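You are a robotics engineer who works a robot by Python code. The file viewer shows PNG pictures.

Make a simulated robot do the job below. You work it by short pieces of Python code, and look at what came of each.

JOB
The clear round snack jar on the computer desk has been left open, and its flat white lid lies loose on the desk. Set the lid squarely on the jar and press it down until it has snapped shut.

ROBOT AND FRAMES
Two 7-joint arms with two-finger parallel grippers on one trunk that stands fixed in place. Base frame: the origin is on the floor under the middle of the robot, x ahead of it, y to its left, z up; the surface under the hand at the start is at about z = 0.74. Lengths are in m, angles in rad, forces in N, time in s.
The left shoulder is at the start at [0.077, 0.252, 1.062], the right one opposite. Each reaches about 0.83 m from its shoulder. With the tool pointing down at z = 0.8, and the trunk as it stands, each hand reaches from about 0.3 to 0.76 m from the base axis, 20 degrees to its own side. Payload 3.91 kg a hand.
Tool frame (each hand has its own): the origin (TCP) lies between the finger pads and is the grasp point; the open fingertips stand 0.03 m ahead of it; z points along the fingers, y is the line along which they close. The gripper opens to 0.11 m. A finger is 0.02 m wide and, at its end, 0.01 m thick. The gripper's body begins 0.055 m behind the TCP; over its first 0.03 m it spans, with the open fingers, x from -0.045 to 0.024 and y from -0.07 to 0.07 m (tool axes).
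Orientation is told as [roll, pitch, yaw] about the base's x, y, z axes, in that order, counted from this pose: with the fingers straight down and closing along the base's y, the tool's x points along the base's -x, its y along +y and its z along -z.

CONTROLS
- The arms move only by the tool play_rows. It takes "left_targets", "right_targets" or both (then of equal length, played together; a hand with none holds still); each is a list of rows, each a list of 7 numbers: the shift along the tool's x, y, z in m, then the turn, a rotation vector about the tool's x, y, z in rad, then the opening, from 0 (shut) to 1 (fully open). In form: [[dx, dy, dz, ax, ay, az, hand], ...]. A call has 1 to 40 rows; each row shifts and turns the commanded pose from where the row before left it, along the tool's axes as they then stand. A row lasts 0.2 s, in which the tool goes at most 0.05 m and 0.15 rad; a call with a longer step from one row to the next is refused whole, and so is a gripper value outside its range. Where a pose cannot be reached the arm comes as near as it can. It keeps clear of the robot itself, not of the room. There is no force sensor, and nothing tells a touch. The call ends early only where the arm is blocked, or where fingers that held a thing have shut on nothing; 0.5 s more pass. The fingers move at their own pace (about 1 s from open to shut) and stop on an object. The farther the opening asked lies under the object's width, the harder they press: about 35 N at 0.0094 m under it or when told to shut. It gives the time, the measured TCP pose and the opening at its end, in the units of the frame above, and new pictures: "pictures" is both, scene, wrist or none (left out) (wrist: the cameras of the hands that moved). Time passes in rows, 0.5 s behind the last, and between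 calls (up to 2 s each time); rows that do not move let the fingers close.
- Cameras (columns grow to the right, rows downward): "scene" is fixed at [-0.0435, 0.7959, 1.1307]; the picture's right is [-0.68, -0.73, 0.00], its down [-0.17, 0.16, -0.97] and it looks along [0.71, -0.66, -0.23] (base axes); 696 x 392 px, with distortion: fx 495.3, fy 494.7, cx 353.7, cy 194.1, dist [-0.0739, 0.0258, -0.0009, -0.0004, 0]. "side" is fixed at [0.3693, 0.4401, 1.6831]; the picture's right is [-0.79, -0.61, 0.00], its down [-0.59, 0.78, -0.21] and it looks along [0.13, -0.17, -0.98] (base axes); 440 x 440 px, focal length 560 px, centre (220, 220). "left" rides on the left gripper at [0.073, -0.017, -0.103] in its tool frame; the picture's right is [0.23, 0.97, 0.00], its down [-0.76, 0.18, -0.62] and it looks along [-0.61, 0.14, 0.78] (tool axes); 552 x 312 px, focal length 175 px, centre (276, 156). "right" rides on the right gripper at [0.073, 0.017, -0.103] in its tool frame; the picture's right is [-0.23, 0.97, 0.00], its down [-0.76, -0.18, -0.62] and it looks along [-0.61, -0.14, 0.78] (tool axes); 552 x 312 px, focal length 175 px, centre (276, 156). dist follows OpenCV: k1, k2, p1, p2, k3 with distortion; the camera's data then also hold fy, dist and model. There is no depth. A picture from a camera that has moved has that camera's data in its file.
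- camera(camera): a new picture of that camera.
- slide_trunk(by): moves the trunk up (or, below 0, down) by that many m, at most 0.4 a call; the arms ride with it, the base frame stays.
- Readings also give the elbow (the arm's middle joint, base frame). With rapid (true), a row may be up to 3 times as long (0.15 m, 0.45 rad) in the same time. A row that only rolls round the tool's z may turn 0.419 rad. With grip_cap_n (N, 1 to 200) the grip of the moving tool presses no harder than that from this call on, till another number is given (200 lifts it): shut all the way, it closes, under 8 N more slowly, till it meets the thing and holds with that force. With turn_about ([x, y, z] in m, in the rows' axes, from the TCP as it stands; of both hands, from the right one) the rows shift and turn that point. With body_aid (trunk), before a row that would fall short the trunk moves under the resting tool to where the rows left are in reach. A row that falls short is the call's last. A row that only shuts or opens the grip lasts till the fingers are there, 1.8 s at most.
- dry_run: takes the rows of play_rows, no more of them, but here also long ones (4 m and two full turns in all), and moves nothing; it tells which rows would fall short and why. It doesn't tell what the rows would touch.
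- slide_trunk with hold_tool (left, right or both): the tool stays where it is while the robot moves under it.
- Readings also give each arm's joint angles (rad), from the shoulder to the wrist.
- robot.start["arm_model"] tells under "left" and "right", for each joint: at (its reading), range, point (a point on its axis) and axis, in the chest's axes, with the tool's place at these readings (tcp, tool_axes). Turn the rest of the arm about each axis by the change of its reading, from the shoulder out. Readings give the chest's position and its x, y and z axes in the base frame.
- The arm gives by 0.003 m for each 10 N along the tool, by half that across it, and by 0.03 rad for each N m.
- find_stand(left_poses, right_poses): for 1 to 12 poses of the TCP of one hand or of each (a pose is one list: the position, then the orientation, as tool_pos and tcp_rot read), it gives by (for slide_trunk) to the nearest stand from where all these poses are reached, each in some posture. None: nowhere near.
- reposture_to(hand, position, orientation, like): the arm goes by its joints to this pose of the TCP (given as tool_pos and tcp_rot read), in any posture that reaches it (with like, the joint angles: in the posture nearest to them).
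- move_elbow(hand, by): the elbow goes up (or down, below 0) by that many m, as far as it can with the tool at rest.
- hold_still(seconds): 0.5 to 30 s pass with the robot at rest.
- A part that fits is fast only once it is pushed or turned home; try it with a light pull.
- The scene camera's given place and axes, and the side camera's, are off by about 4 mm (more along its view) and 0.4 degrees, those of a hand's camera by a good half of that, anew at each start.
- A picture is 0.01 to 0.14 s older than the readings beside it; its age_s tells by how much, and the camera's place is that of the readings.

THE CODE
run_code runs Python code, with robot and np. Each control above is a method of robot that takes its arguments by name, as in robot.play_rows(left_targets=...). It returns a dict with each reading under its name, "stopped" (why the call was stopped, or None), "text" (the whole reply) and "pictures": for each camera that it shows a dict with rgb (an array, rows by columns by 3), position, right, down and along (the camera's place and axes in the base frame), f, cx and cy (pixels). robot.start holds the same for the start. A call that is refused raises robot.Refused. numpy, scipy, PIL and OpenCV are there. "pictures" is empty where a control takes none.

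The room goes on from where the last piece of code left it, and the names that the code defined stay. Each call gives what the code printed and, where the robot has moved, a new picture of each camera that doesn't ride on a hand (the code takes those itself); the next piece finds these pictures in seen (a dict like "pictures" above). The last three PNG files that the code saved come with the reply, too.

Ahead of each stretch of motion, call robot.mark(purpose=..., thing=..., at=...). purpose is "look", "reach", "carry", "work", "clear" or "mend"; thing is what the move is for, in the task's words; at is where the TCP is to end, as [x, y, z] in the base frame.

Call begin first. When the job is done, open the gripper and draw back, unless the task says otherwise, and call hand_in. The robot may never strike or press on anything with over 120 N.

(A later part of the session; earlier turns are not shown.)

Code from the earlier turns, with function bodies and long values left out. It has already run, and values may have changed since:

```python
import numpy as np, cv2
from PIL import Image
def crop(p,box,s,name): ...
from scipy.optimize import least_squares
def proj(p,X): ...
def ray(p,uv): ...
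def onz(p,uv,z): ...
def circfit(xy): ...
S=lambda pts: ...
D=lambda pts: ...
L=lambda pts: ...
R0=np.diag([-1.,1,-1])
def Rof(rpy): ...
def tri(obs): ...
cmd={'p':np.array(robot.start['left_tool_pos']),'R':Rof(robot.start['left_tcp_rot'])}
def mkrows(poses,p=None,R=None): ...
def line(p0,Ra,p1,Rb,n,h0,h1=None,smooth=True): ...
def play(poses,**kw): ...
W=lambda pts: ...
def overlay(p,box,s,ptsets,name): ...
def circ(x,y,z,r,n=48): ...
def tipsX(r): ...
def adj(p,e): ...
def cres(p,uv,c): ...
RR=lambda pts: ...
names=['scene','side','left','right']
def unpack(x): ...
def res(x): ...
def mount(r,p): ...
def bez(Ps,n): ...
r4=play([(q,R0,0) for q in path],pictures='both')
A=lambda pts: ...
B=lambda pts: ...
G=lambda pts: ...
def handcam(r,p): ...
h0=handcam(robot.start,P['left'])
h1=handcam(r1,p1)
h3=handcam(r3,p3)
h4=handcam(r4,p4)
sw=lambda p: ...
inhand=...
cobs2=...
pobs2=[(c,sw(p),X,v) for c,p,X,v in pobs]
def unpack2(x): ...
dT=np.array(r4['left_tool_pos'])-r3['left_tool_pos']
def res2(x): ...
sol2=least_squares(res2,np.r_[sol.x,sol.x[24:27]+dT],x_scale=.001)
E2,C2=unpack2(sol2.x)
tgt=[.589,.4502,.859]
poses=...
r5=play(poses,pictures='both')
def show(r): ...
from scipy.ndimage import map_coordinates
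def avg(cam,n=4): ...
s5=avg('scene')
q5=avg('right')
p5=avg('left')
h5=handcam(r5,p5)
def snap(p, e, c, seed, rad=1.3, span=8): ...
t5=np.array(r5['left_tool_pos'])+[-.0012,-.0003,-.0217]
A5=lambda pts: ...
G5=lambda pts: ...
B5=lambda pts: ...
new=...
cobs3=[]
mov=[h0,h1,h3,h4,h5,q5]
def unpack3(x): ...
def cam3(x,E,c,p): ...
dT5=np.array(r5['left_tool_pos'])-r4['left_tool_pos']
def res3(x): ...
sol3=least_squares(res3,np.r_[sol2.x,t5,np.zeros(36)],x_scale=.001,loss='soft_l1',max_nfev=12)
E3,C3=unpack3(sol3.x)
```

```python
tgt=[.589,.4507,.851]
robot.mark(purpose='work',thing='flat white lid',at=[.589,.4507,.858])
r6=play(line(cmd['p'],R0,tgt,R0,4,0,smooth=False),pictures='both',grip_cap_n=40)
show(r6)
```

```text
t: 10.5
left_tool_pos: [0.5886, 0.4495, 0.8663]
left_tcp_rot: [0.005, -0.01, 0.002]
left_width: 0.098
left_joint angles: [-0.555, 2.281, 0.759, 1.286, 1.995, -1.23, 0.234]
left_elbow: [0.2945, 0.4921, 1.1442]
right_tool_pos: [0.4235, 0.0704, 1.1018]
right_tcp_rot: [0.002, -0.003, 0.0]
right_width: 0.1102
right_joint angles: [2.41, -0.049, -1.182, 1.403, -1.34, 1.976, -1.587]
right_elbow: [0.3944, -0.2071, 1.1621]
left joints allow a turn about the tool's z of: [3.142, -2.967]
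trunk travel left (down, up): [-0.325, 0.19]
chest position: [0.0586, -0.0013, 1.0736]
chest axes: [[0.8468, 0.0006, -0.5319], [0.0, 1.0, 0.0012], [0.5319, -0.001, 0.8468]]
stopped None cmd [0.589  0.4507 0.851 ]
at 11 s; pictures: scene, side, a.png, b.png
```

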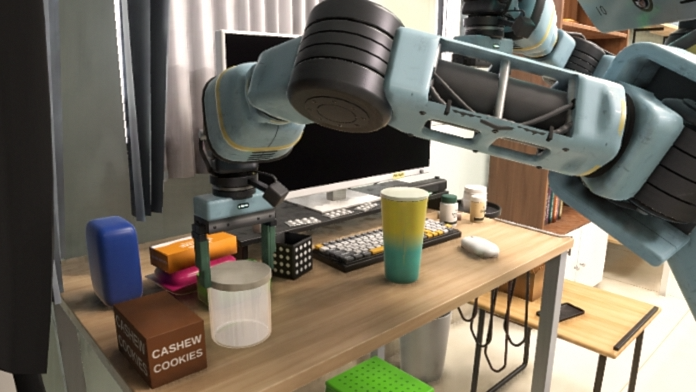

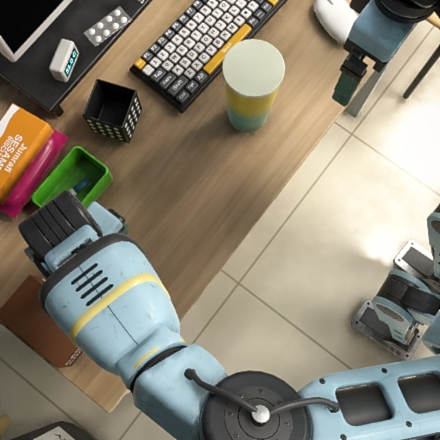

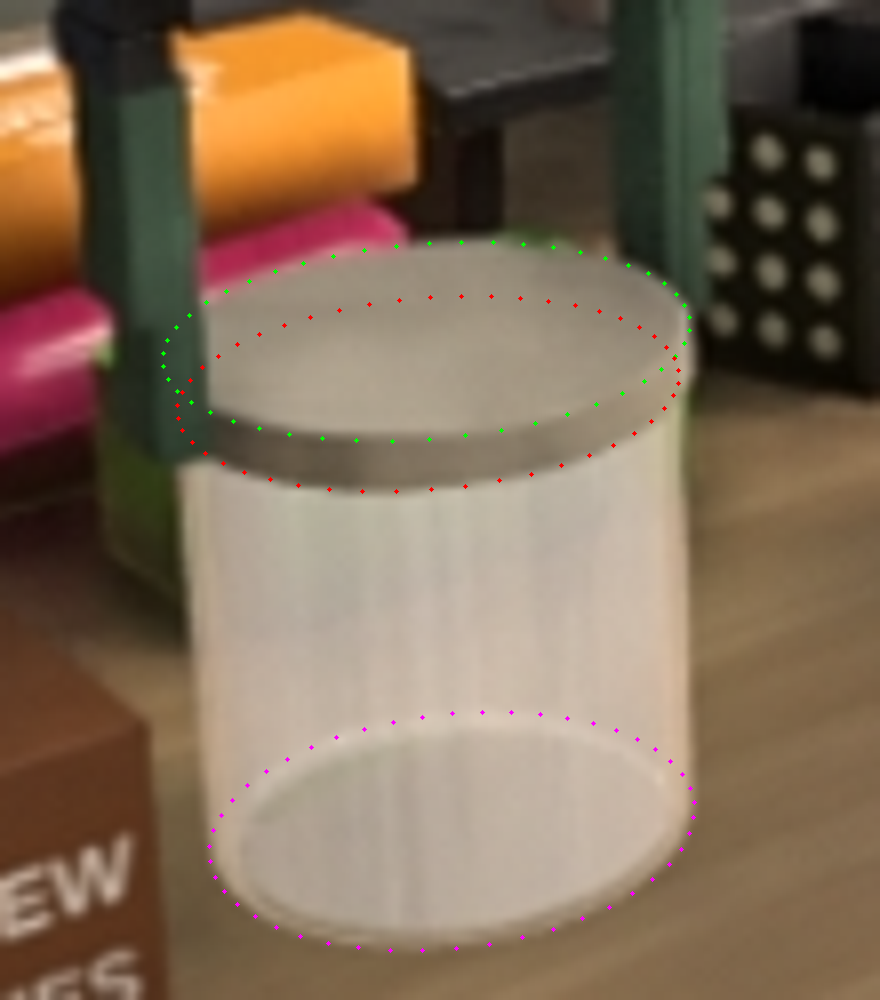

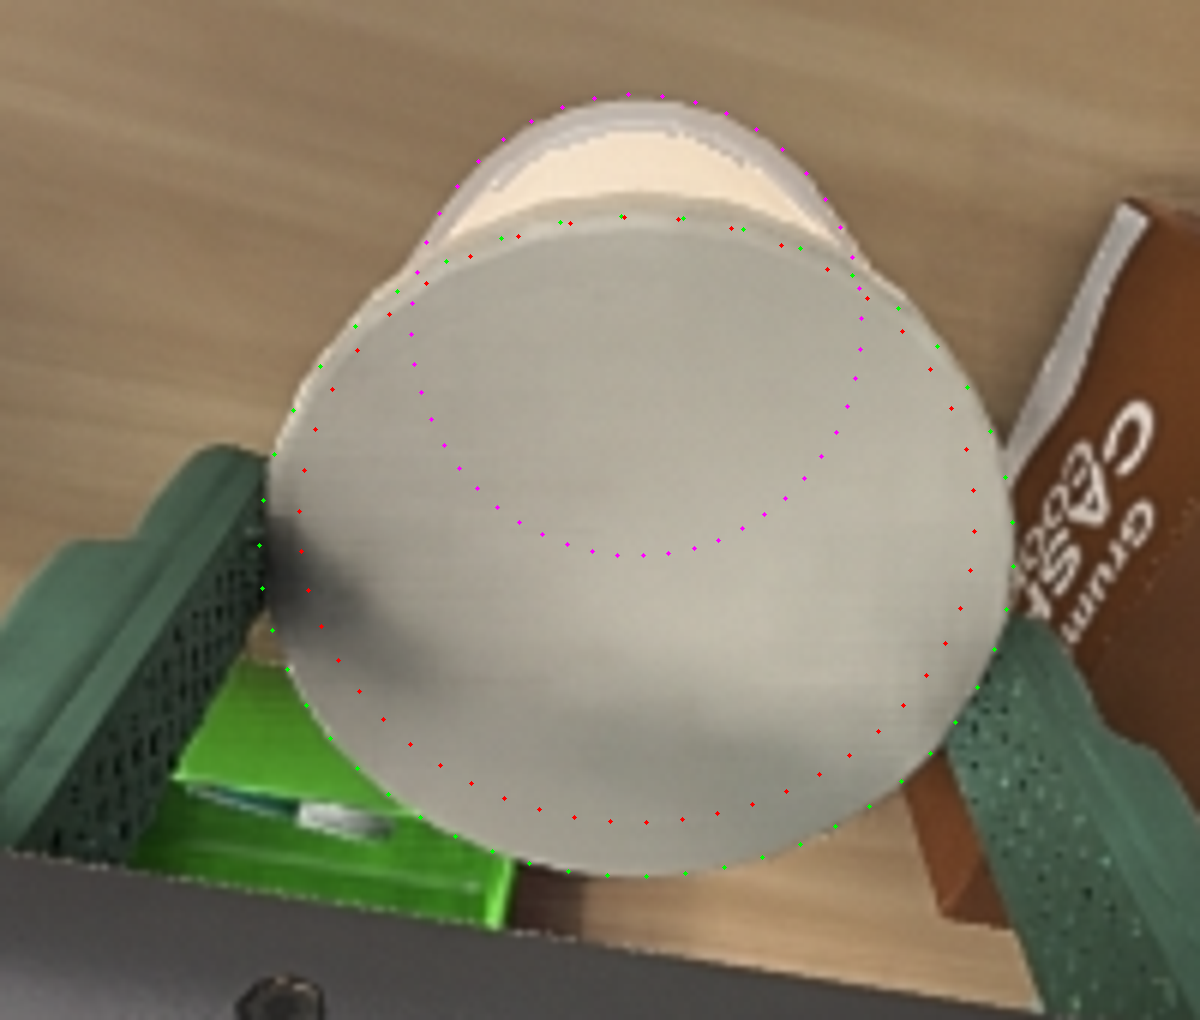

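```python
tgt=[.589,.4505,.8715]
robot.mark(purpose='work',thing='flat white lid (light pull to check that it holds)',at=tgt)
r7=play(line(cmd['p'],R0,tgt,R0,5,0),pictures='both')
show(r7)
```

```text
t: 11.8
left_tool_pos: [0.589, 0.4483, 0.8705]
left_tcp_rot: [0.005, -0.004, -0.001]
left_width: 0.098
left_joint angles: [-0.543, 2.281, 0.756, 1.292, 1.998, -1.244, 0.236]
left_elbow: [0.2945, 0.4886, 1.1489]
right_tool_pos: [0.425, 0.071, 1.1003]
right_tcp_rot: [0.001, -0.001, 0.0]
right_width: 0.1102
right_joint angles: [2.412, -0.051, -1.18, 1.401, -1.34, 1.976, -1.587]
right_elbow: [0.3925, -0.2065, 1.1628]
left joints allow a turn about the tool's z of: [3.142, -2.967]
trunk travel left (down, up): [-0.325, 0.19]
chest position: [0.0597, 0.0008, 1.0726]
chest axes: [[0.8455, 0.0, -0.534], [0.0, 1.0, 0.0], [0.534, 0.0, 0.8455]]
stopped None cmd [0.589  0.4505 0.8715]
at 12 s; pictures: scene, side, a.png, b.png
```

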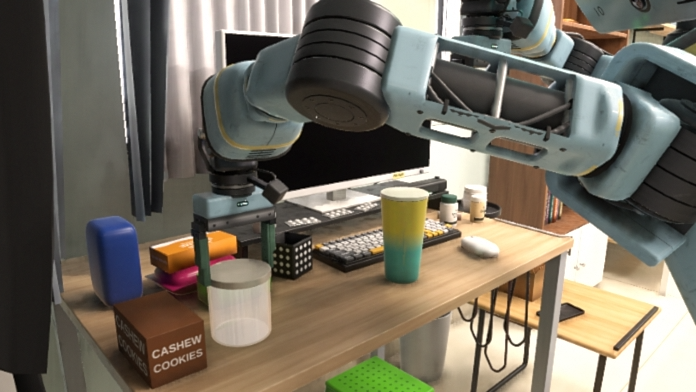

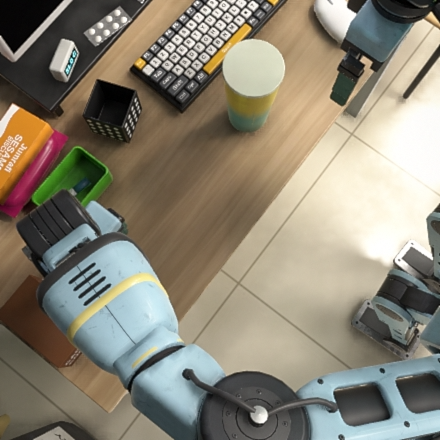

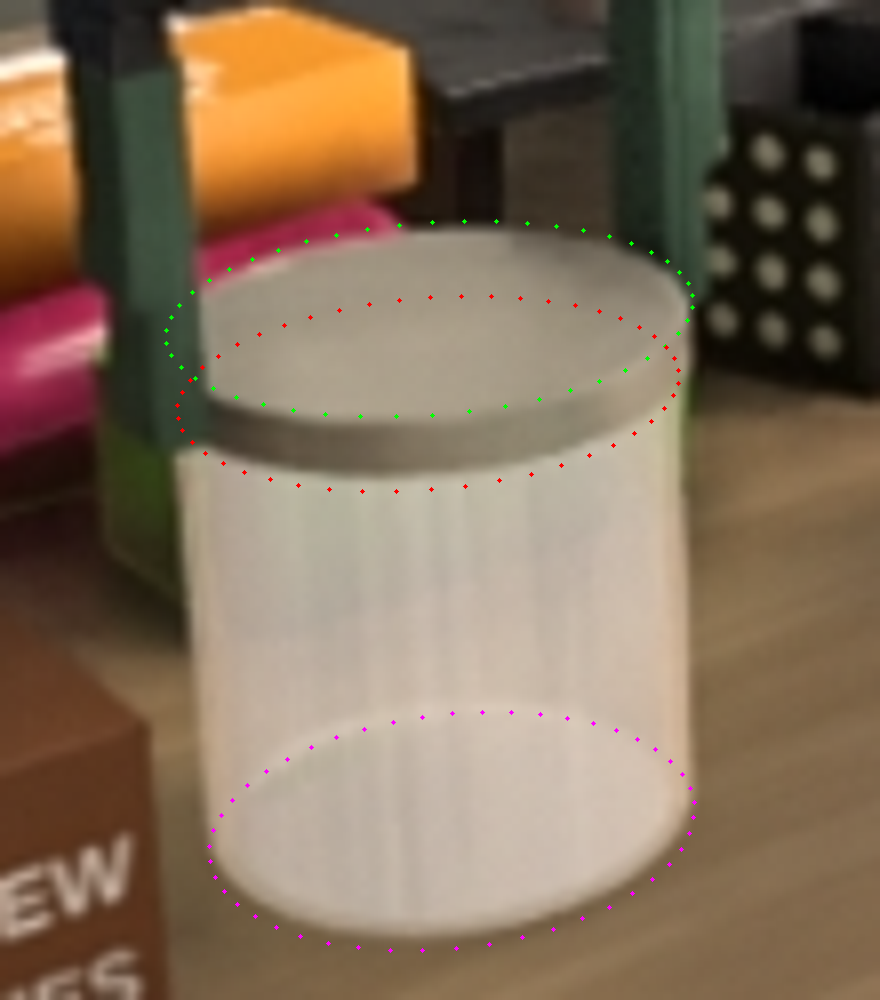

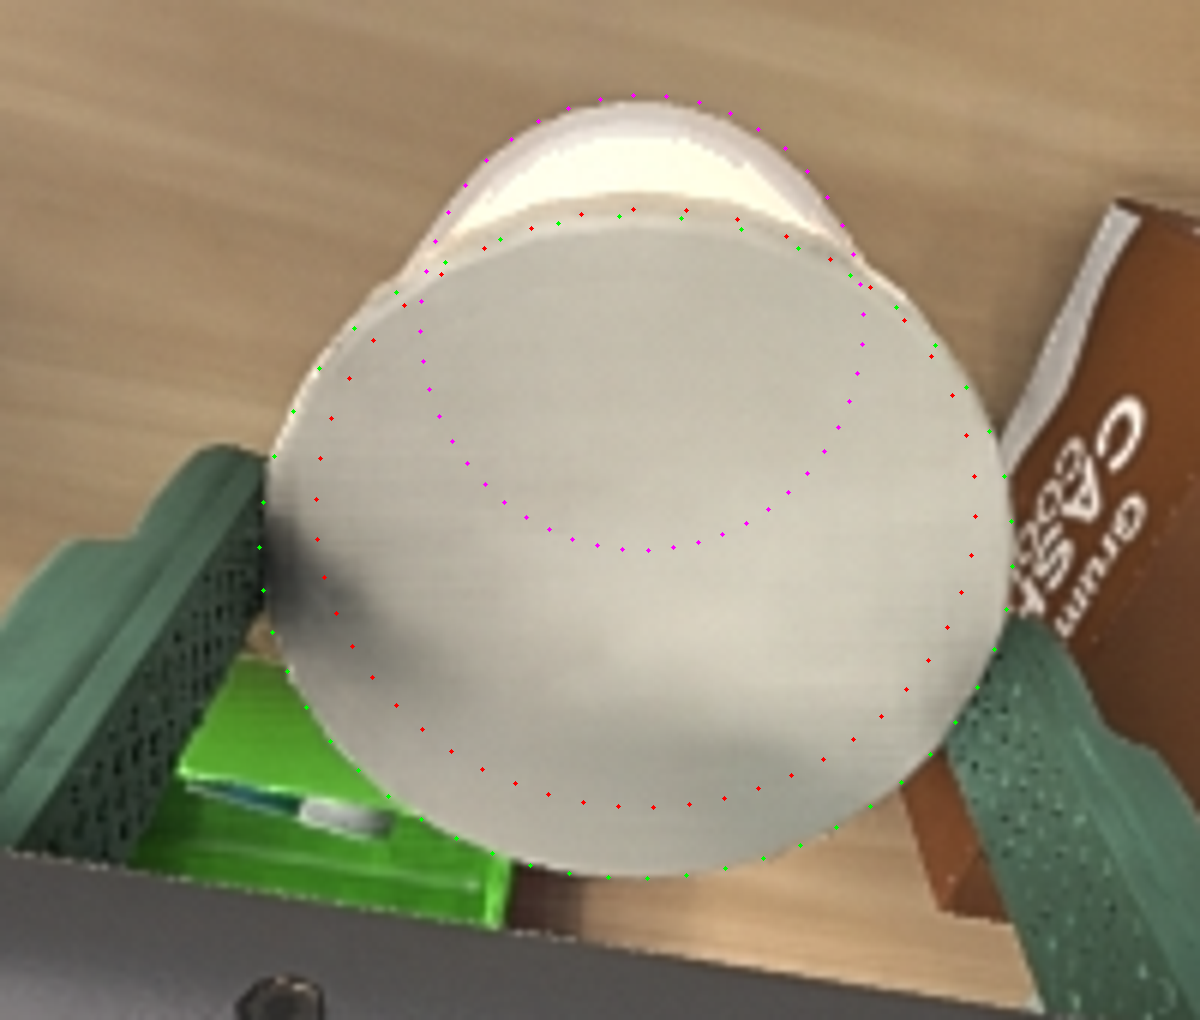

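```python
s7=avg('scene')
def vedge(p,u0,u1,v0,v1):
    g=np.asarray(p['rgb'],float)[v0:v1,u0:u1,2].mean(1);d=np.abs(np.diff(g));j=np.argmax(d)
    k=np.arange(max(j-2,0),min(j+3,len(d)));return v0+1+(d[k]*k).sum()/d[k].sum()
for nm,a in[('lid lower edge',(230,238,286,297)),('jar foot',(232,242,342,354))]:
    print(nm,[round(vedge(p,*a),2) for p in(s5,r6['pictures']['scene'],s7)])
im=np.hstack([np.asarray(p['rgb'],np.uint8)[250:360,195:285] for p in(s5,s7)])
Image.fromarray(im).resize((180*7,110*7),Image.BICUBIC).save('a.png')
```

```text
lid lower edge [np.float64(291.63), np.float64(291.6), np.float64(289.68)]
jar foot [np.float64(347.57), np.float64(347.51), np.float64(346.52)]
at 12 s; pictures: a.png
```

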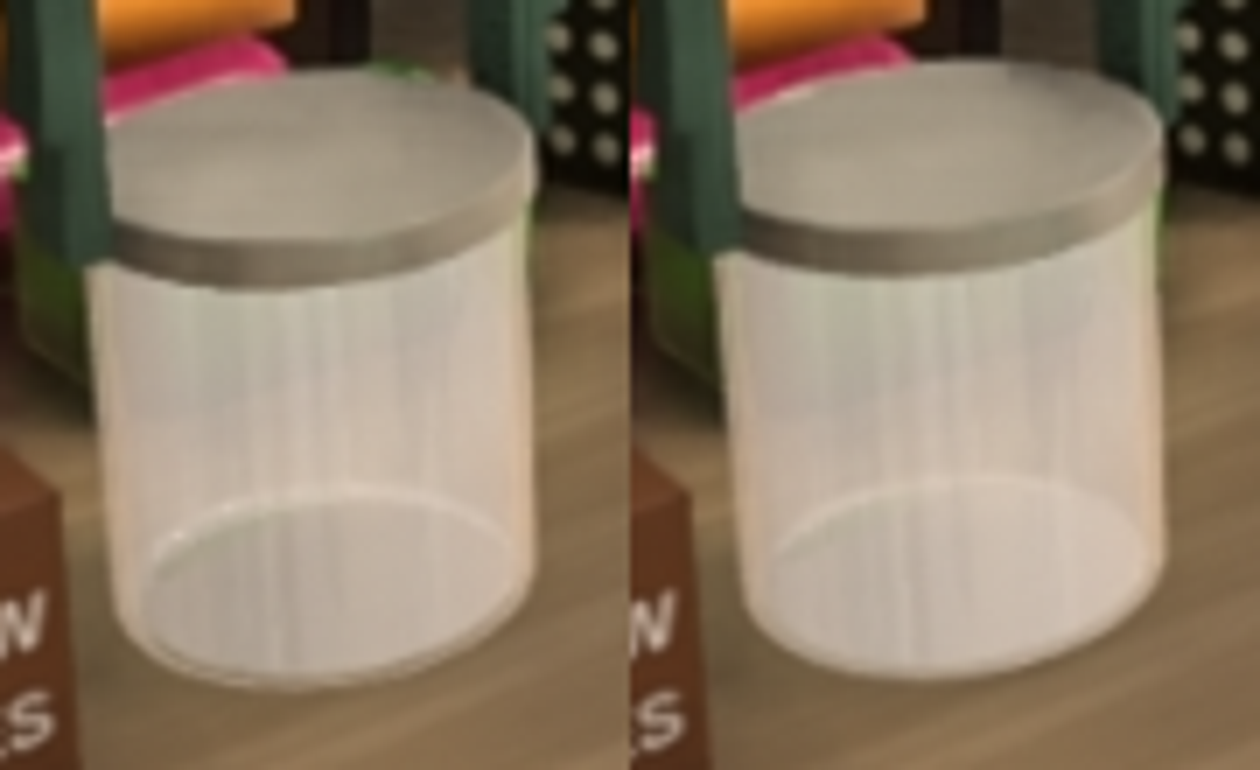

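```python
tgt=[.589,.4505,.865]
robot.mark(purpose='carry',thing='snack jar with its lid on',at=tgt)
r8=play(line(cmd['p'],R0,tgt,R0,3,0),pictures='none')
assert r8['stopped'] is None and r8['left_tool_pos'][2]<.868
tgt=[.52,.44,.99]
robot.mark(purpose='clear',thing='flat white lid',at=tgt)
up=bez([cmd['p'],[.589,.4505,.93],[.58,.449,.965],tgt],8)
r9=play([(cmd['p'].copy(),R0,1)]+[(q,R0,1) for q in up],pictures='both')
s9=avg('scene');q9=avg('right');p9=avg('left')
sets=[(circ(*C3['M']),(0,255,0)),(circ(*C3['bot']),(255,0,255))]
overlay(adj(s9,E3['scene']),(185,230,295,355),8,sets,'a.png')
crop(p9,(170,80,370,220),5,'b.png')
crop(q9,(400,55,520,145),8,'c.png')
```

```text
t: 12.7
left_tool_pos: [0.5887, 0.4497, 0.8674]
left_tcp_rot: [0.0, -0.006, -0.001]
left_width: 0.098
left_joint angles: [-0.548, 2.278, 0.756, 1.292, 1.998, -1.236, 0.234]
left_elbow: [0.2956, 0.4926, 1.1456]
right_tool_pos: [0.4249, 0.0708, 1.1001]
right_tcp_rot: [0.001, -0.001, 0.0]
right_width: 0.1102
right_joint angles: [2.412, -0.051, -1.18, 1.403, -1.34, 1.976, -1.587]
right_elbow: [0.3926, -0.207, 1.164]
left joints allow a turn about the tool's z of: [3.142, -2.967]
trunk travel left (down, up): [-0.325, 0.19]
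chest position: [0.0594, 0.0006, 1.0728]
chest axes: [[0.8457, 0.0001, -0.5337], [0.0, 1.0, 0.0002], [0.5337, -0.0002, 0.8457]]
stopped None cmd [0.589  0.4505 0.865 ]
t: 15.1
left_tool_pos: [0.5169, 0.4388, 0.9884]
left_tcp_rot: [0.003, -0.01, 0.002]
left_width: 0.1099
left_joint angles: [-0.178, 2.112, 0.761, 1.588, 1.955, -1.504, 0.38]
left_elbow: [0.2206, 0.5283, 1.1842]
right_tool_pos: [0.4249, 0.071, 1.1]
right_tcp_rot: [0.0, 0.001, 0.0]
right_width: 0.1102
right_joint angles: [2.412, -0.049, -1.18, 1.403, -1.34, 1.976, -1.587]
right_elbow: [0.3926, -0.207, 1.164]
left joints allow a turn about the tool's z of: [3.316, -2.967]
trunk travel left (down, up): [-0.325, 0.19]
chest position: [0.0595, 0.0008, 1.0727]
chest axes: [[0.8456, 0.0, -0.5338], [0.0, 1.0, 0.0], [0.5338, 0.0, 0.8456]]
stopped None cmd [0.52 0.44 0.99]
at 15 s; pictures: scene, side, a.png, b.png, c.png
```

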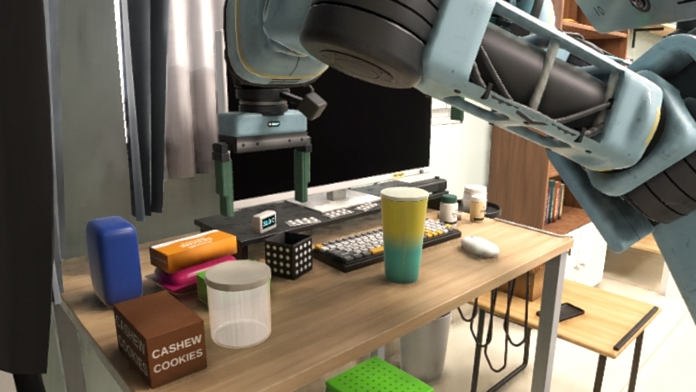

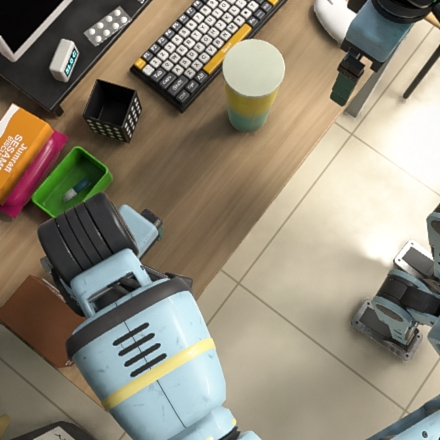

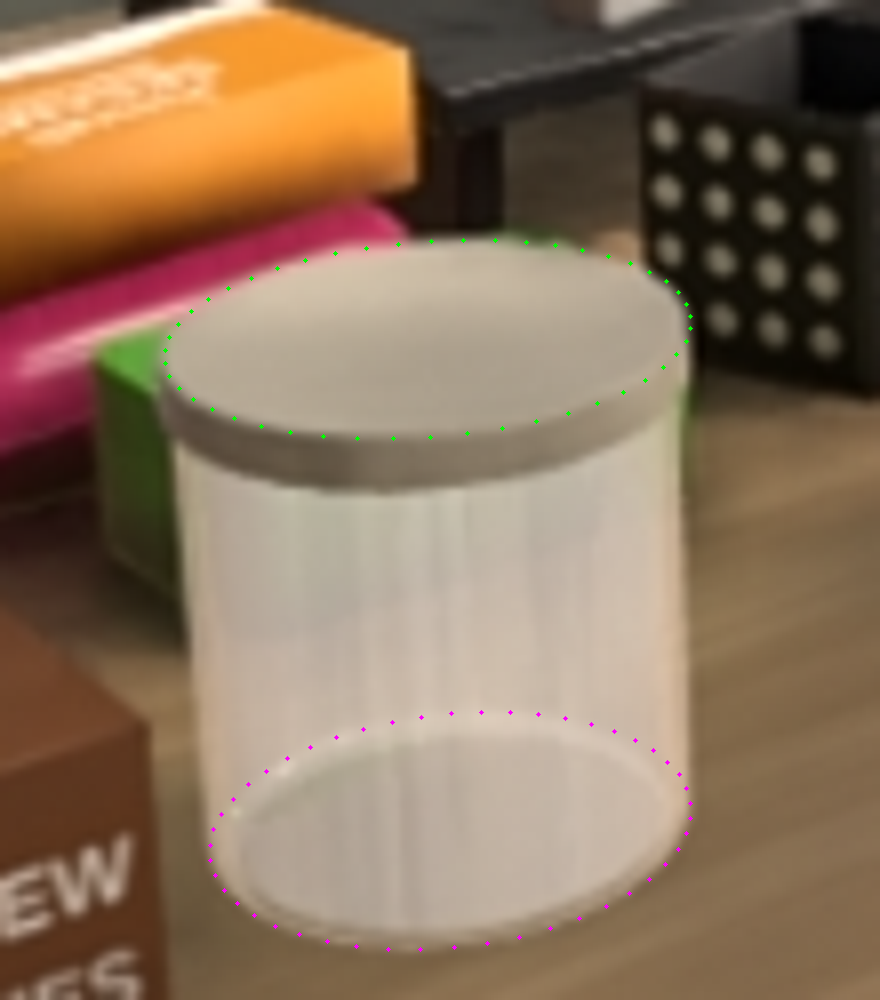

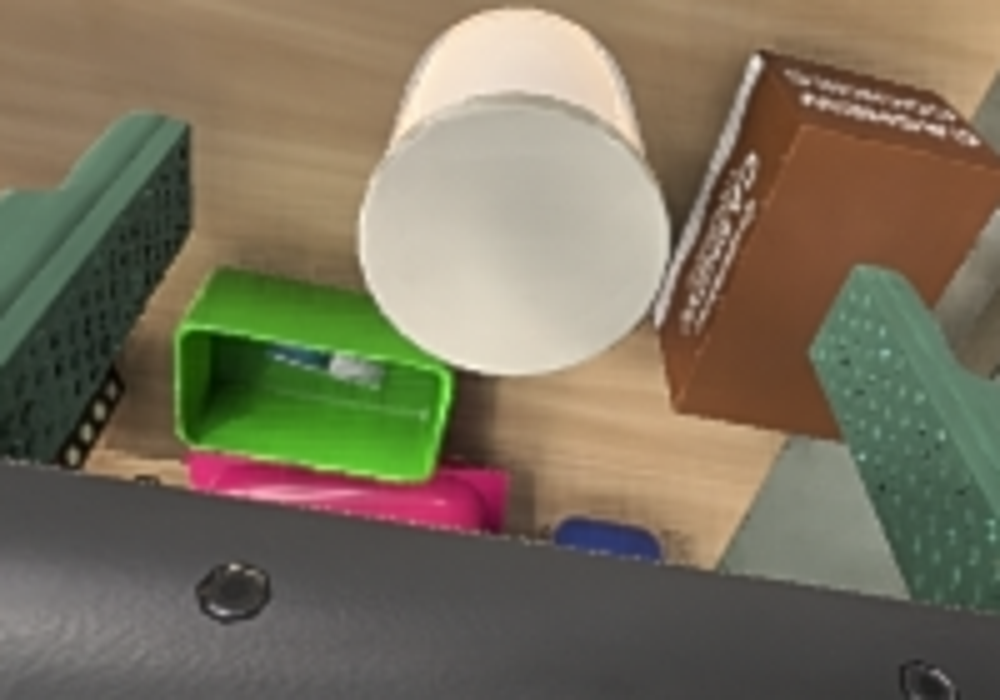

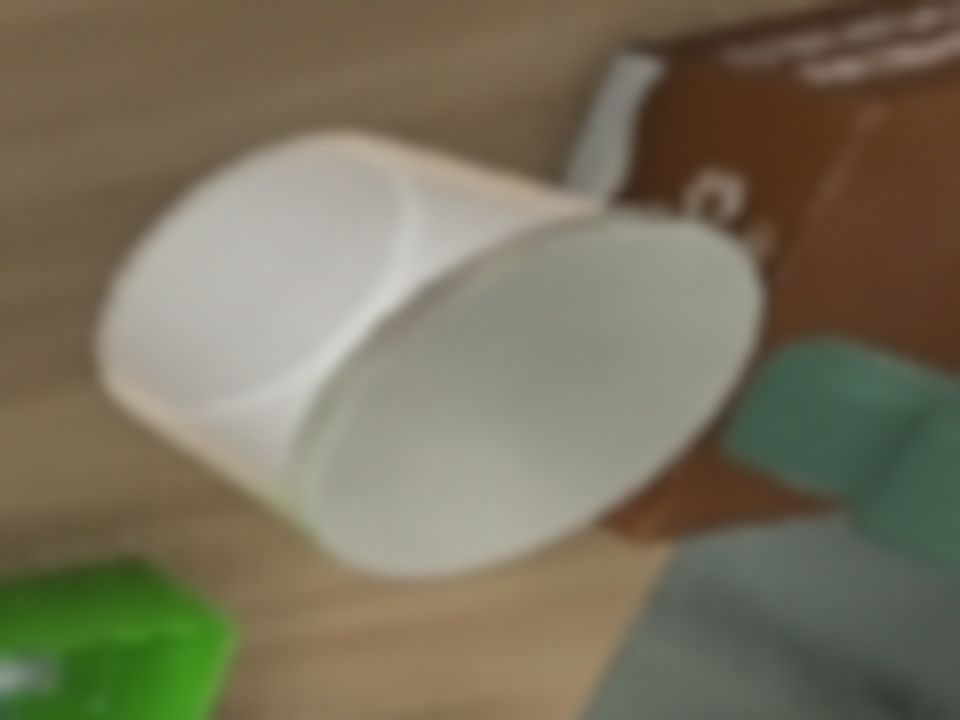

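Request:
hand_in()

```text
Handed in.
```

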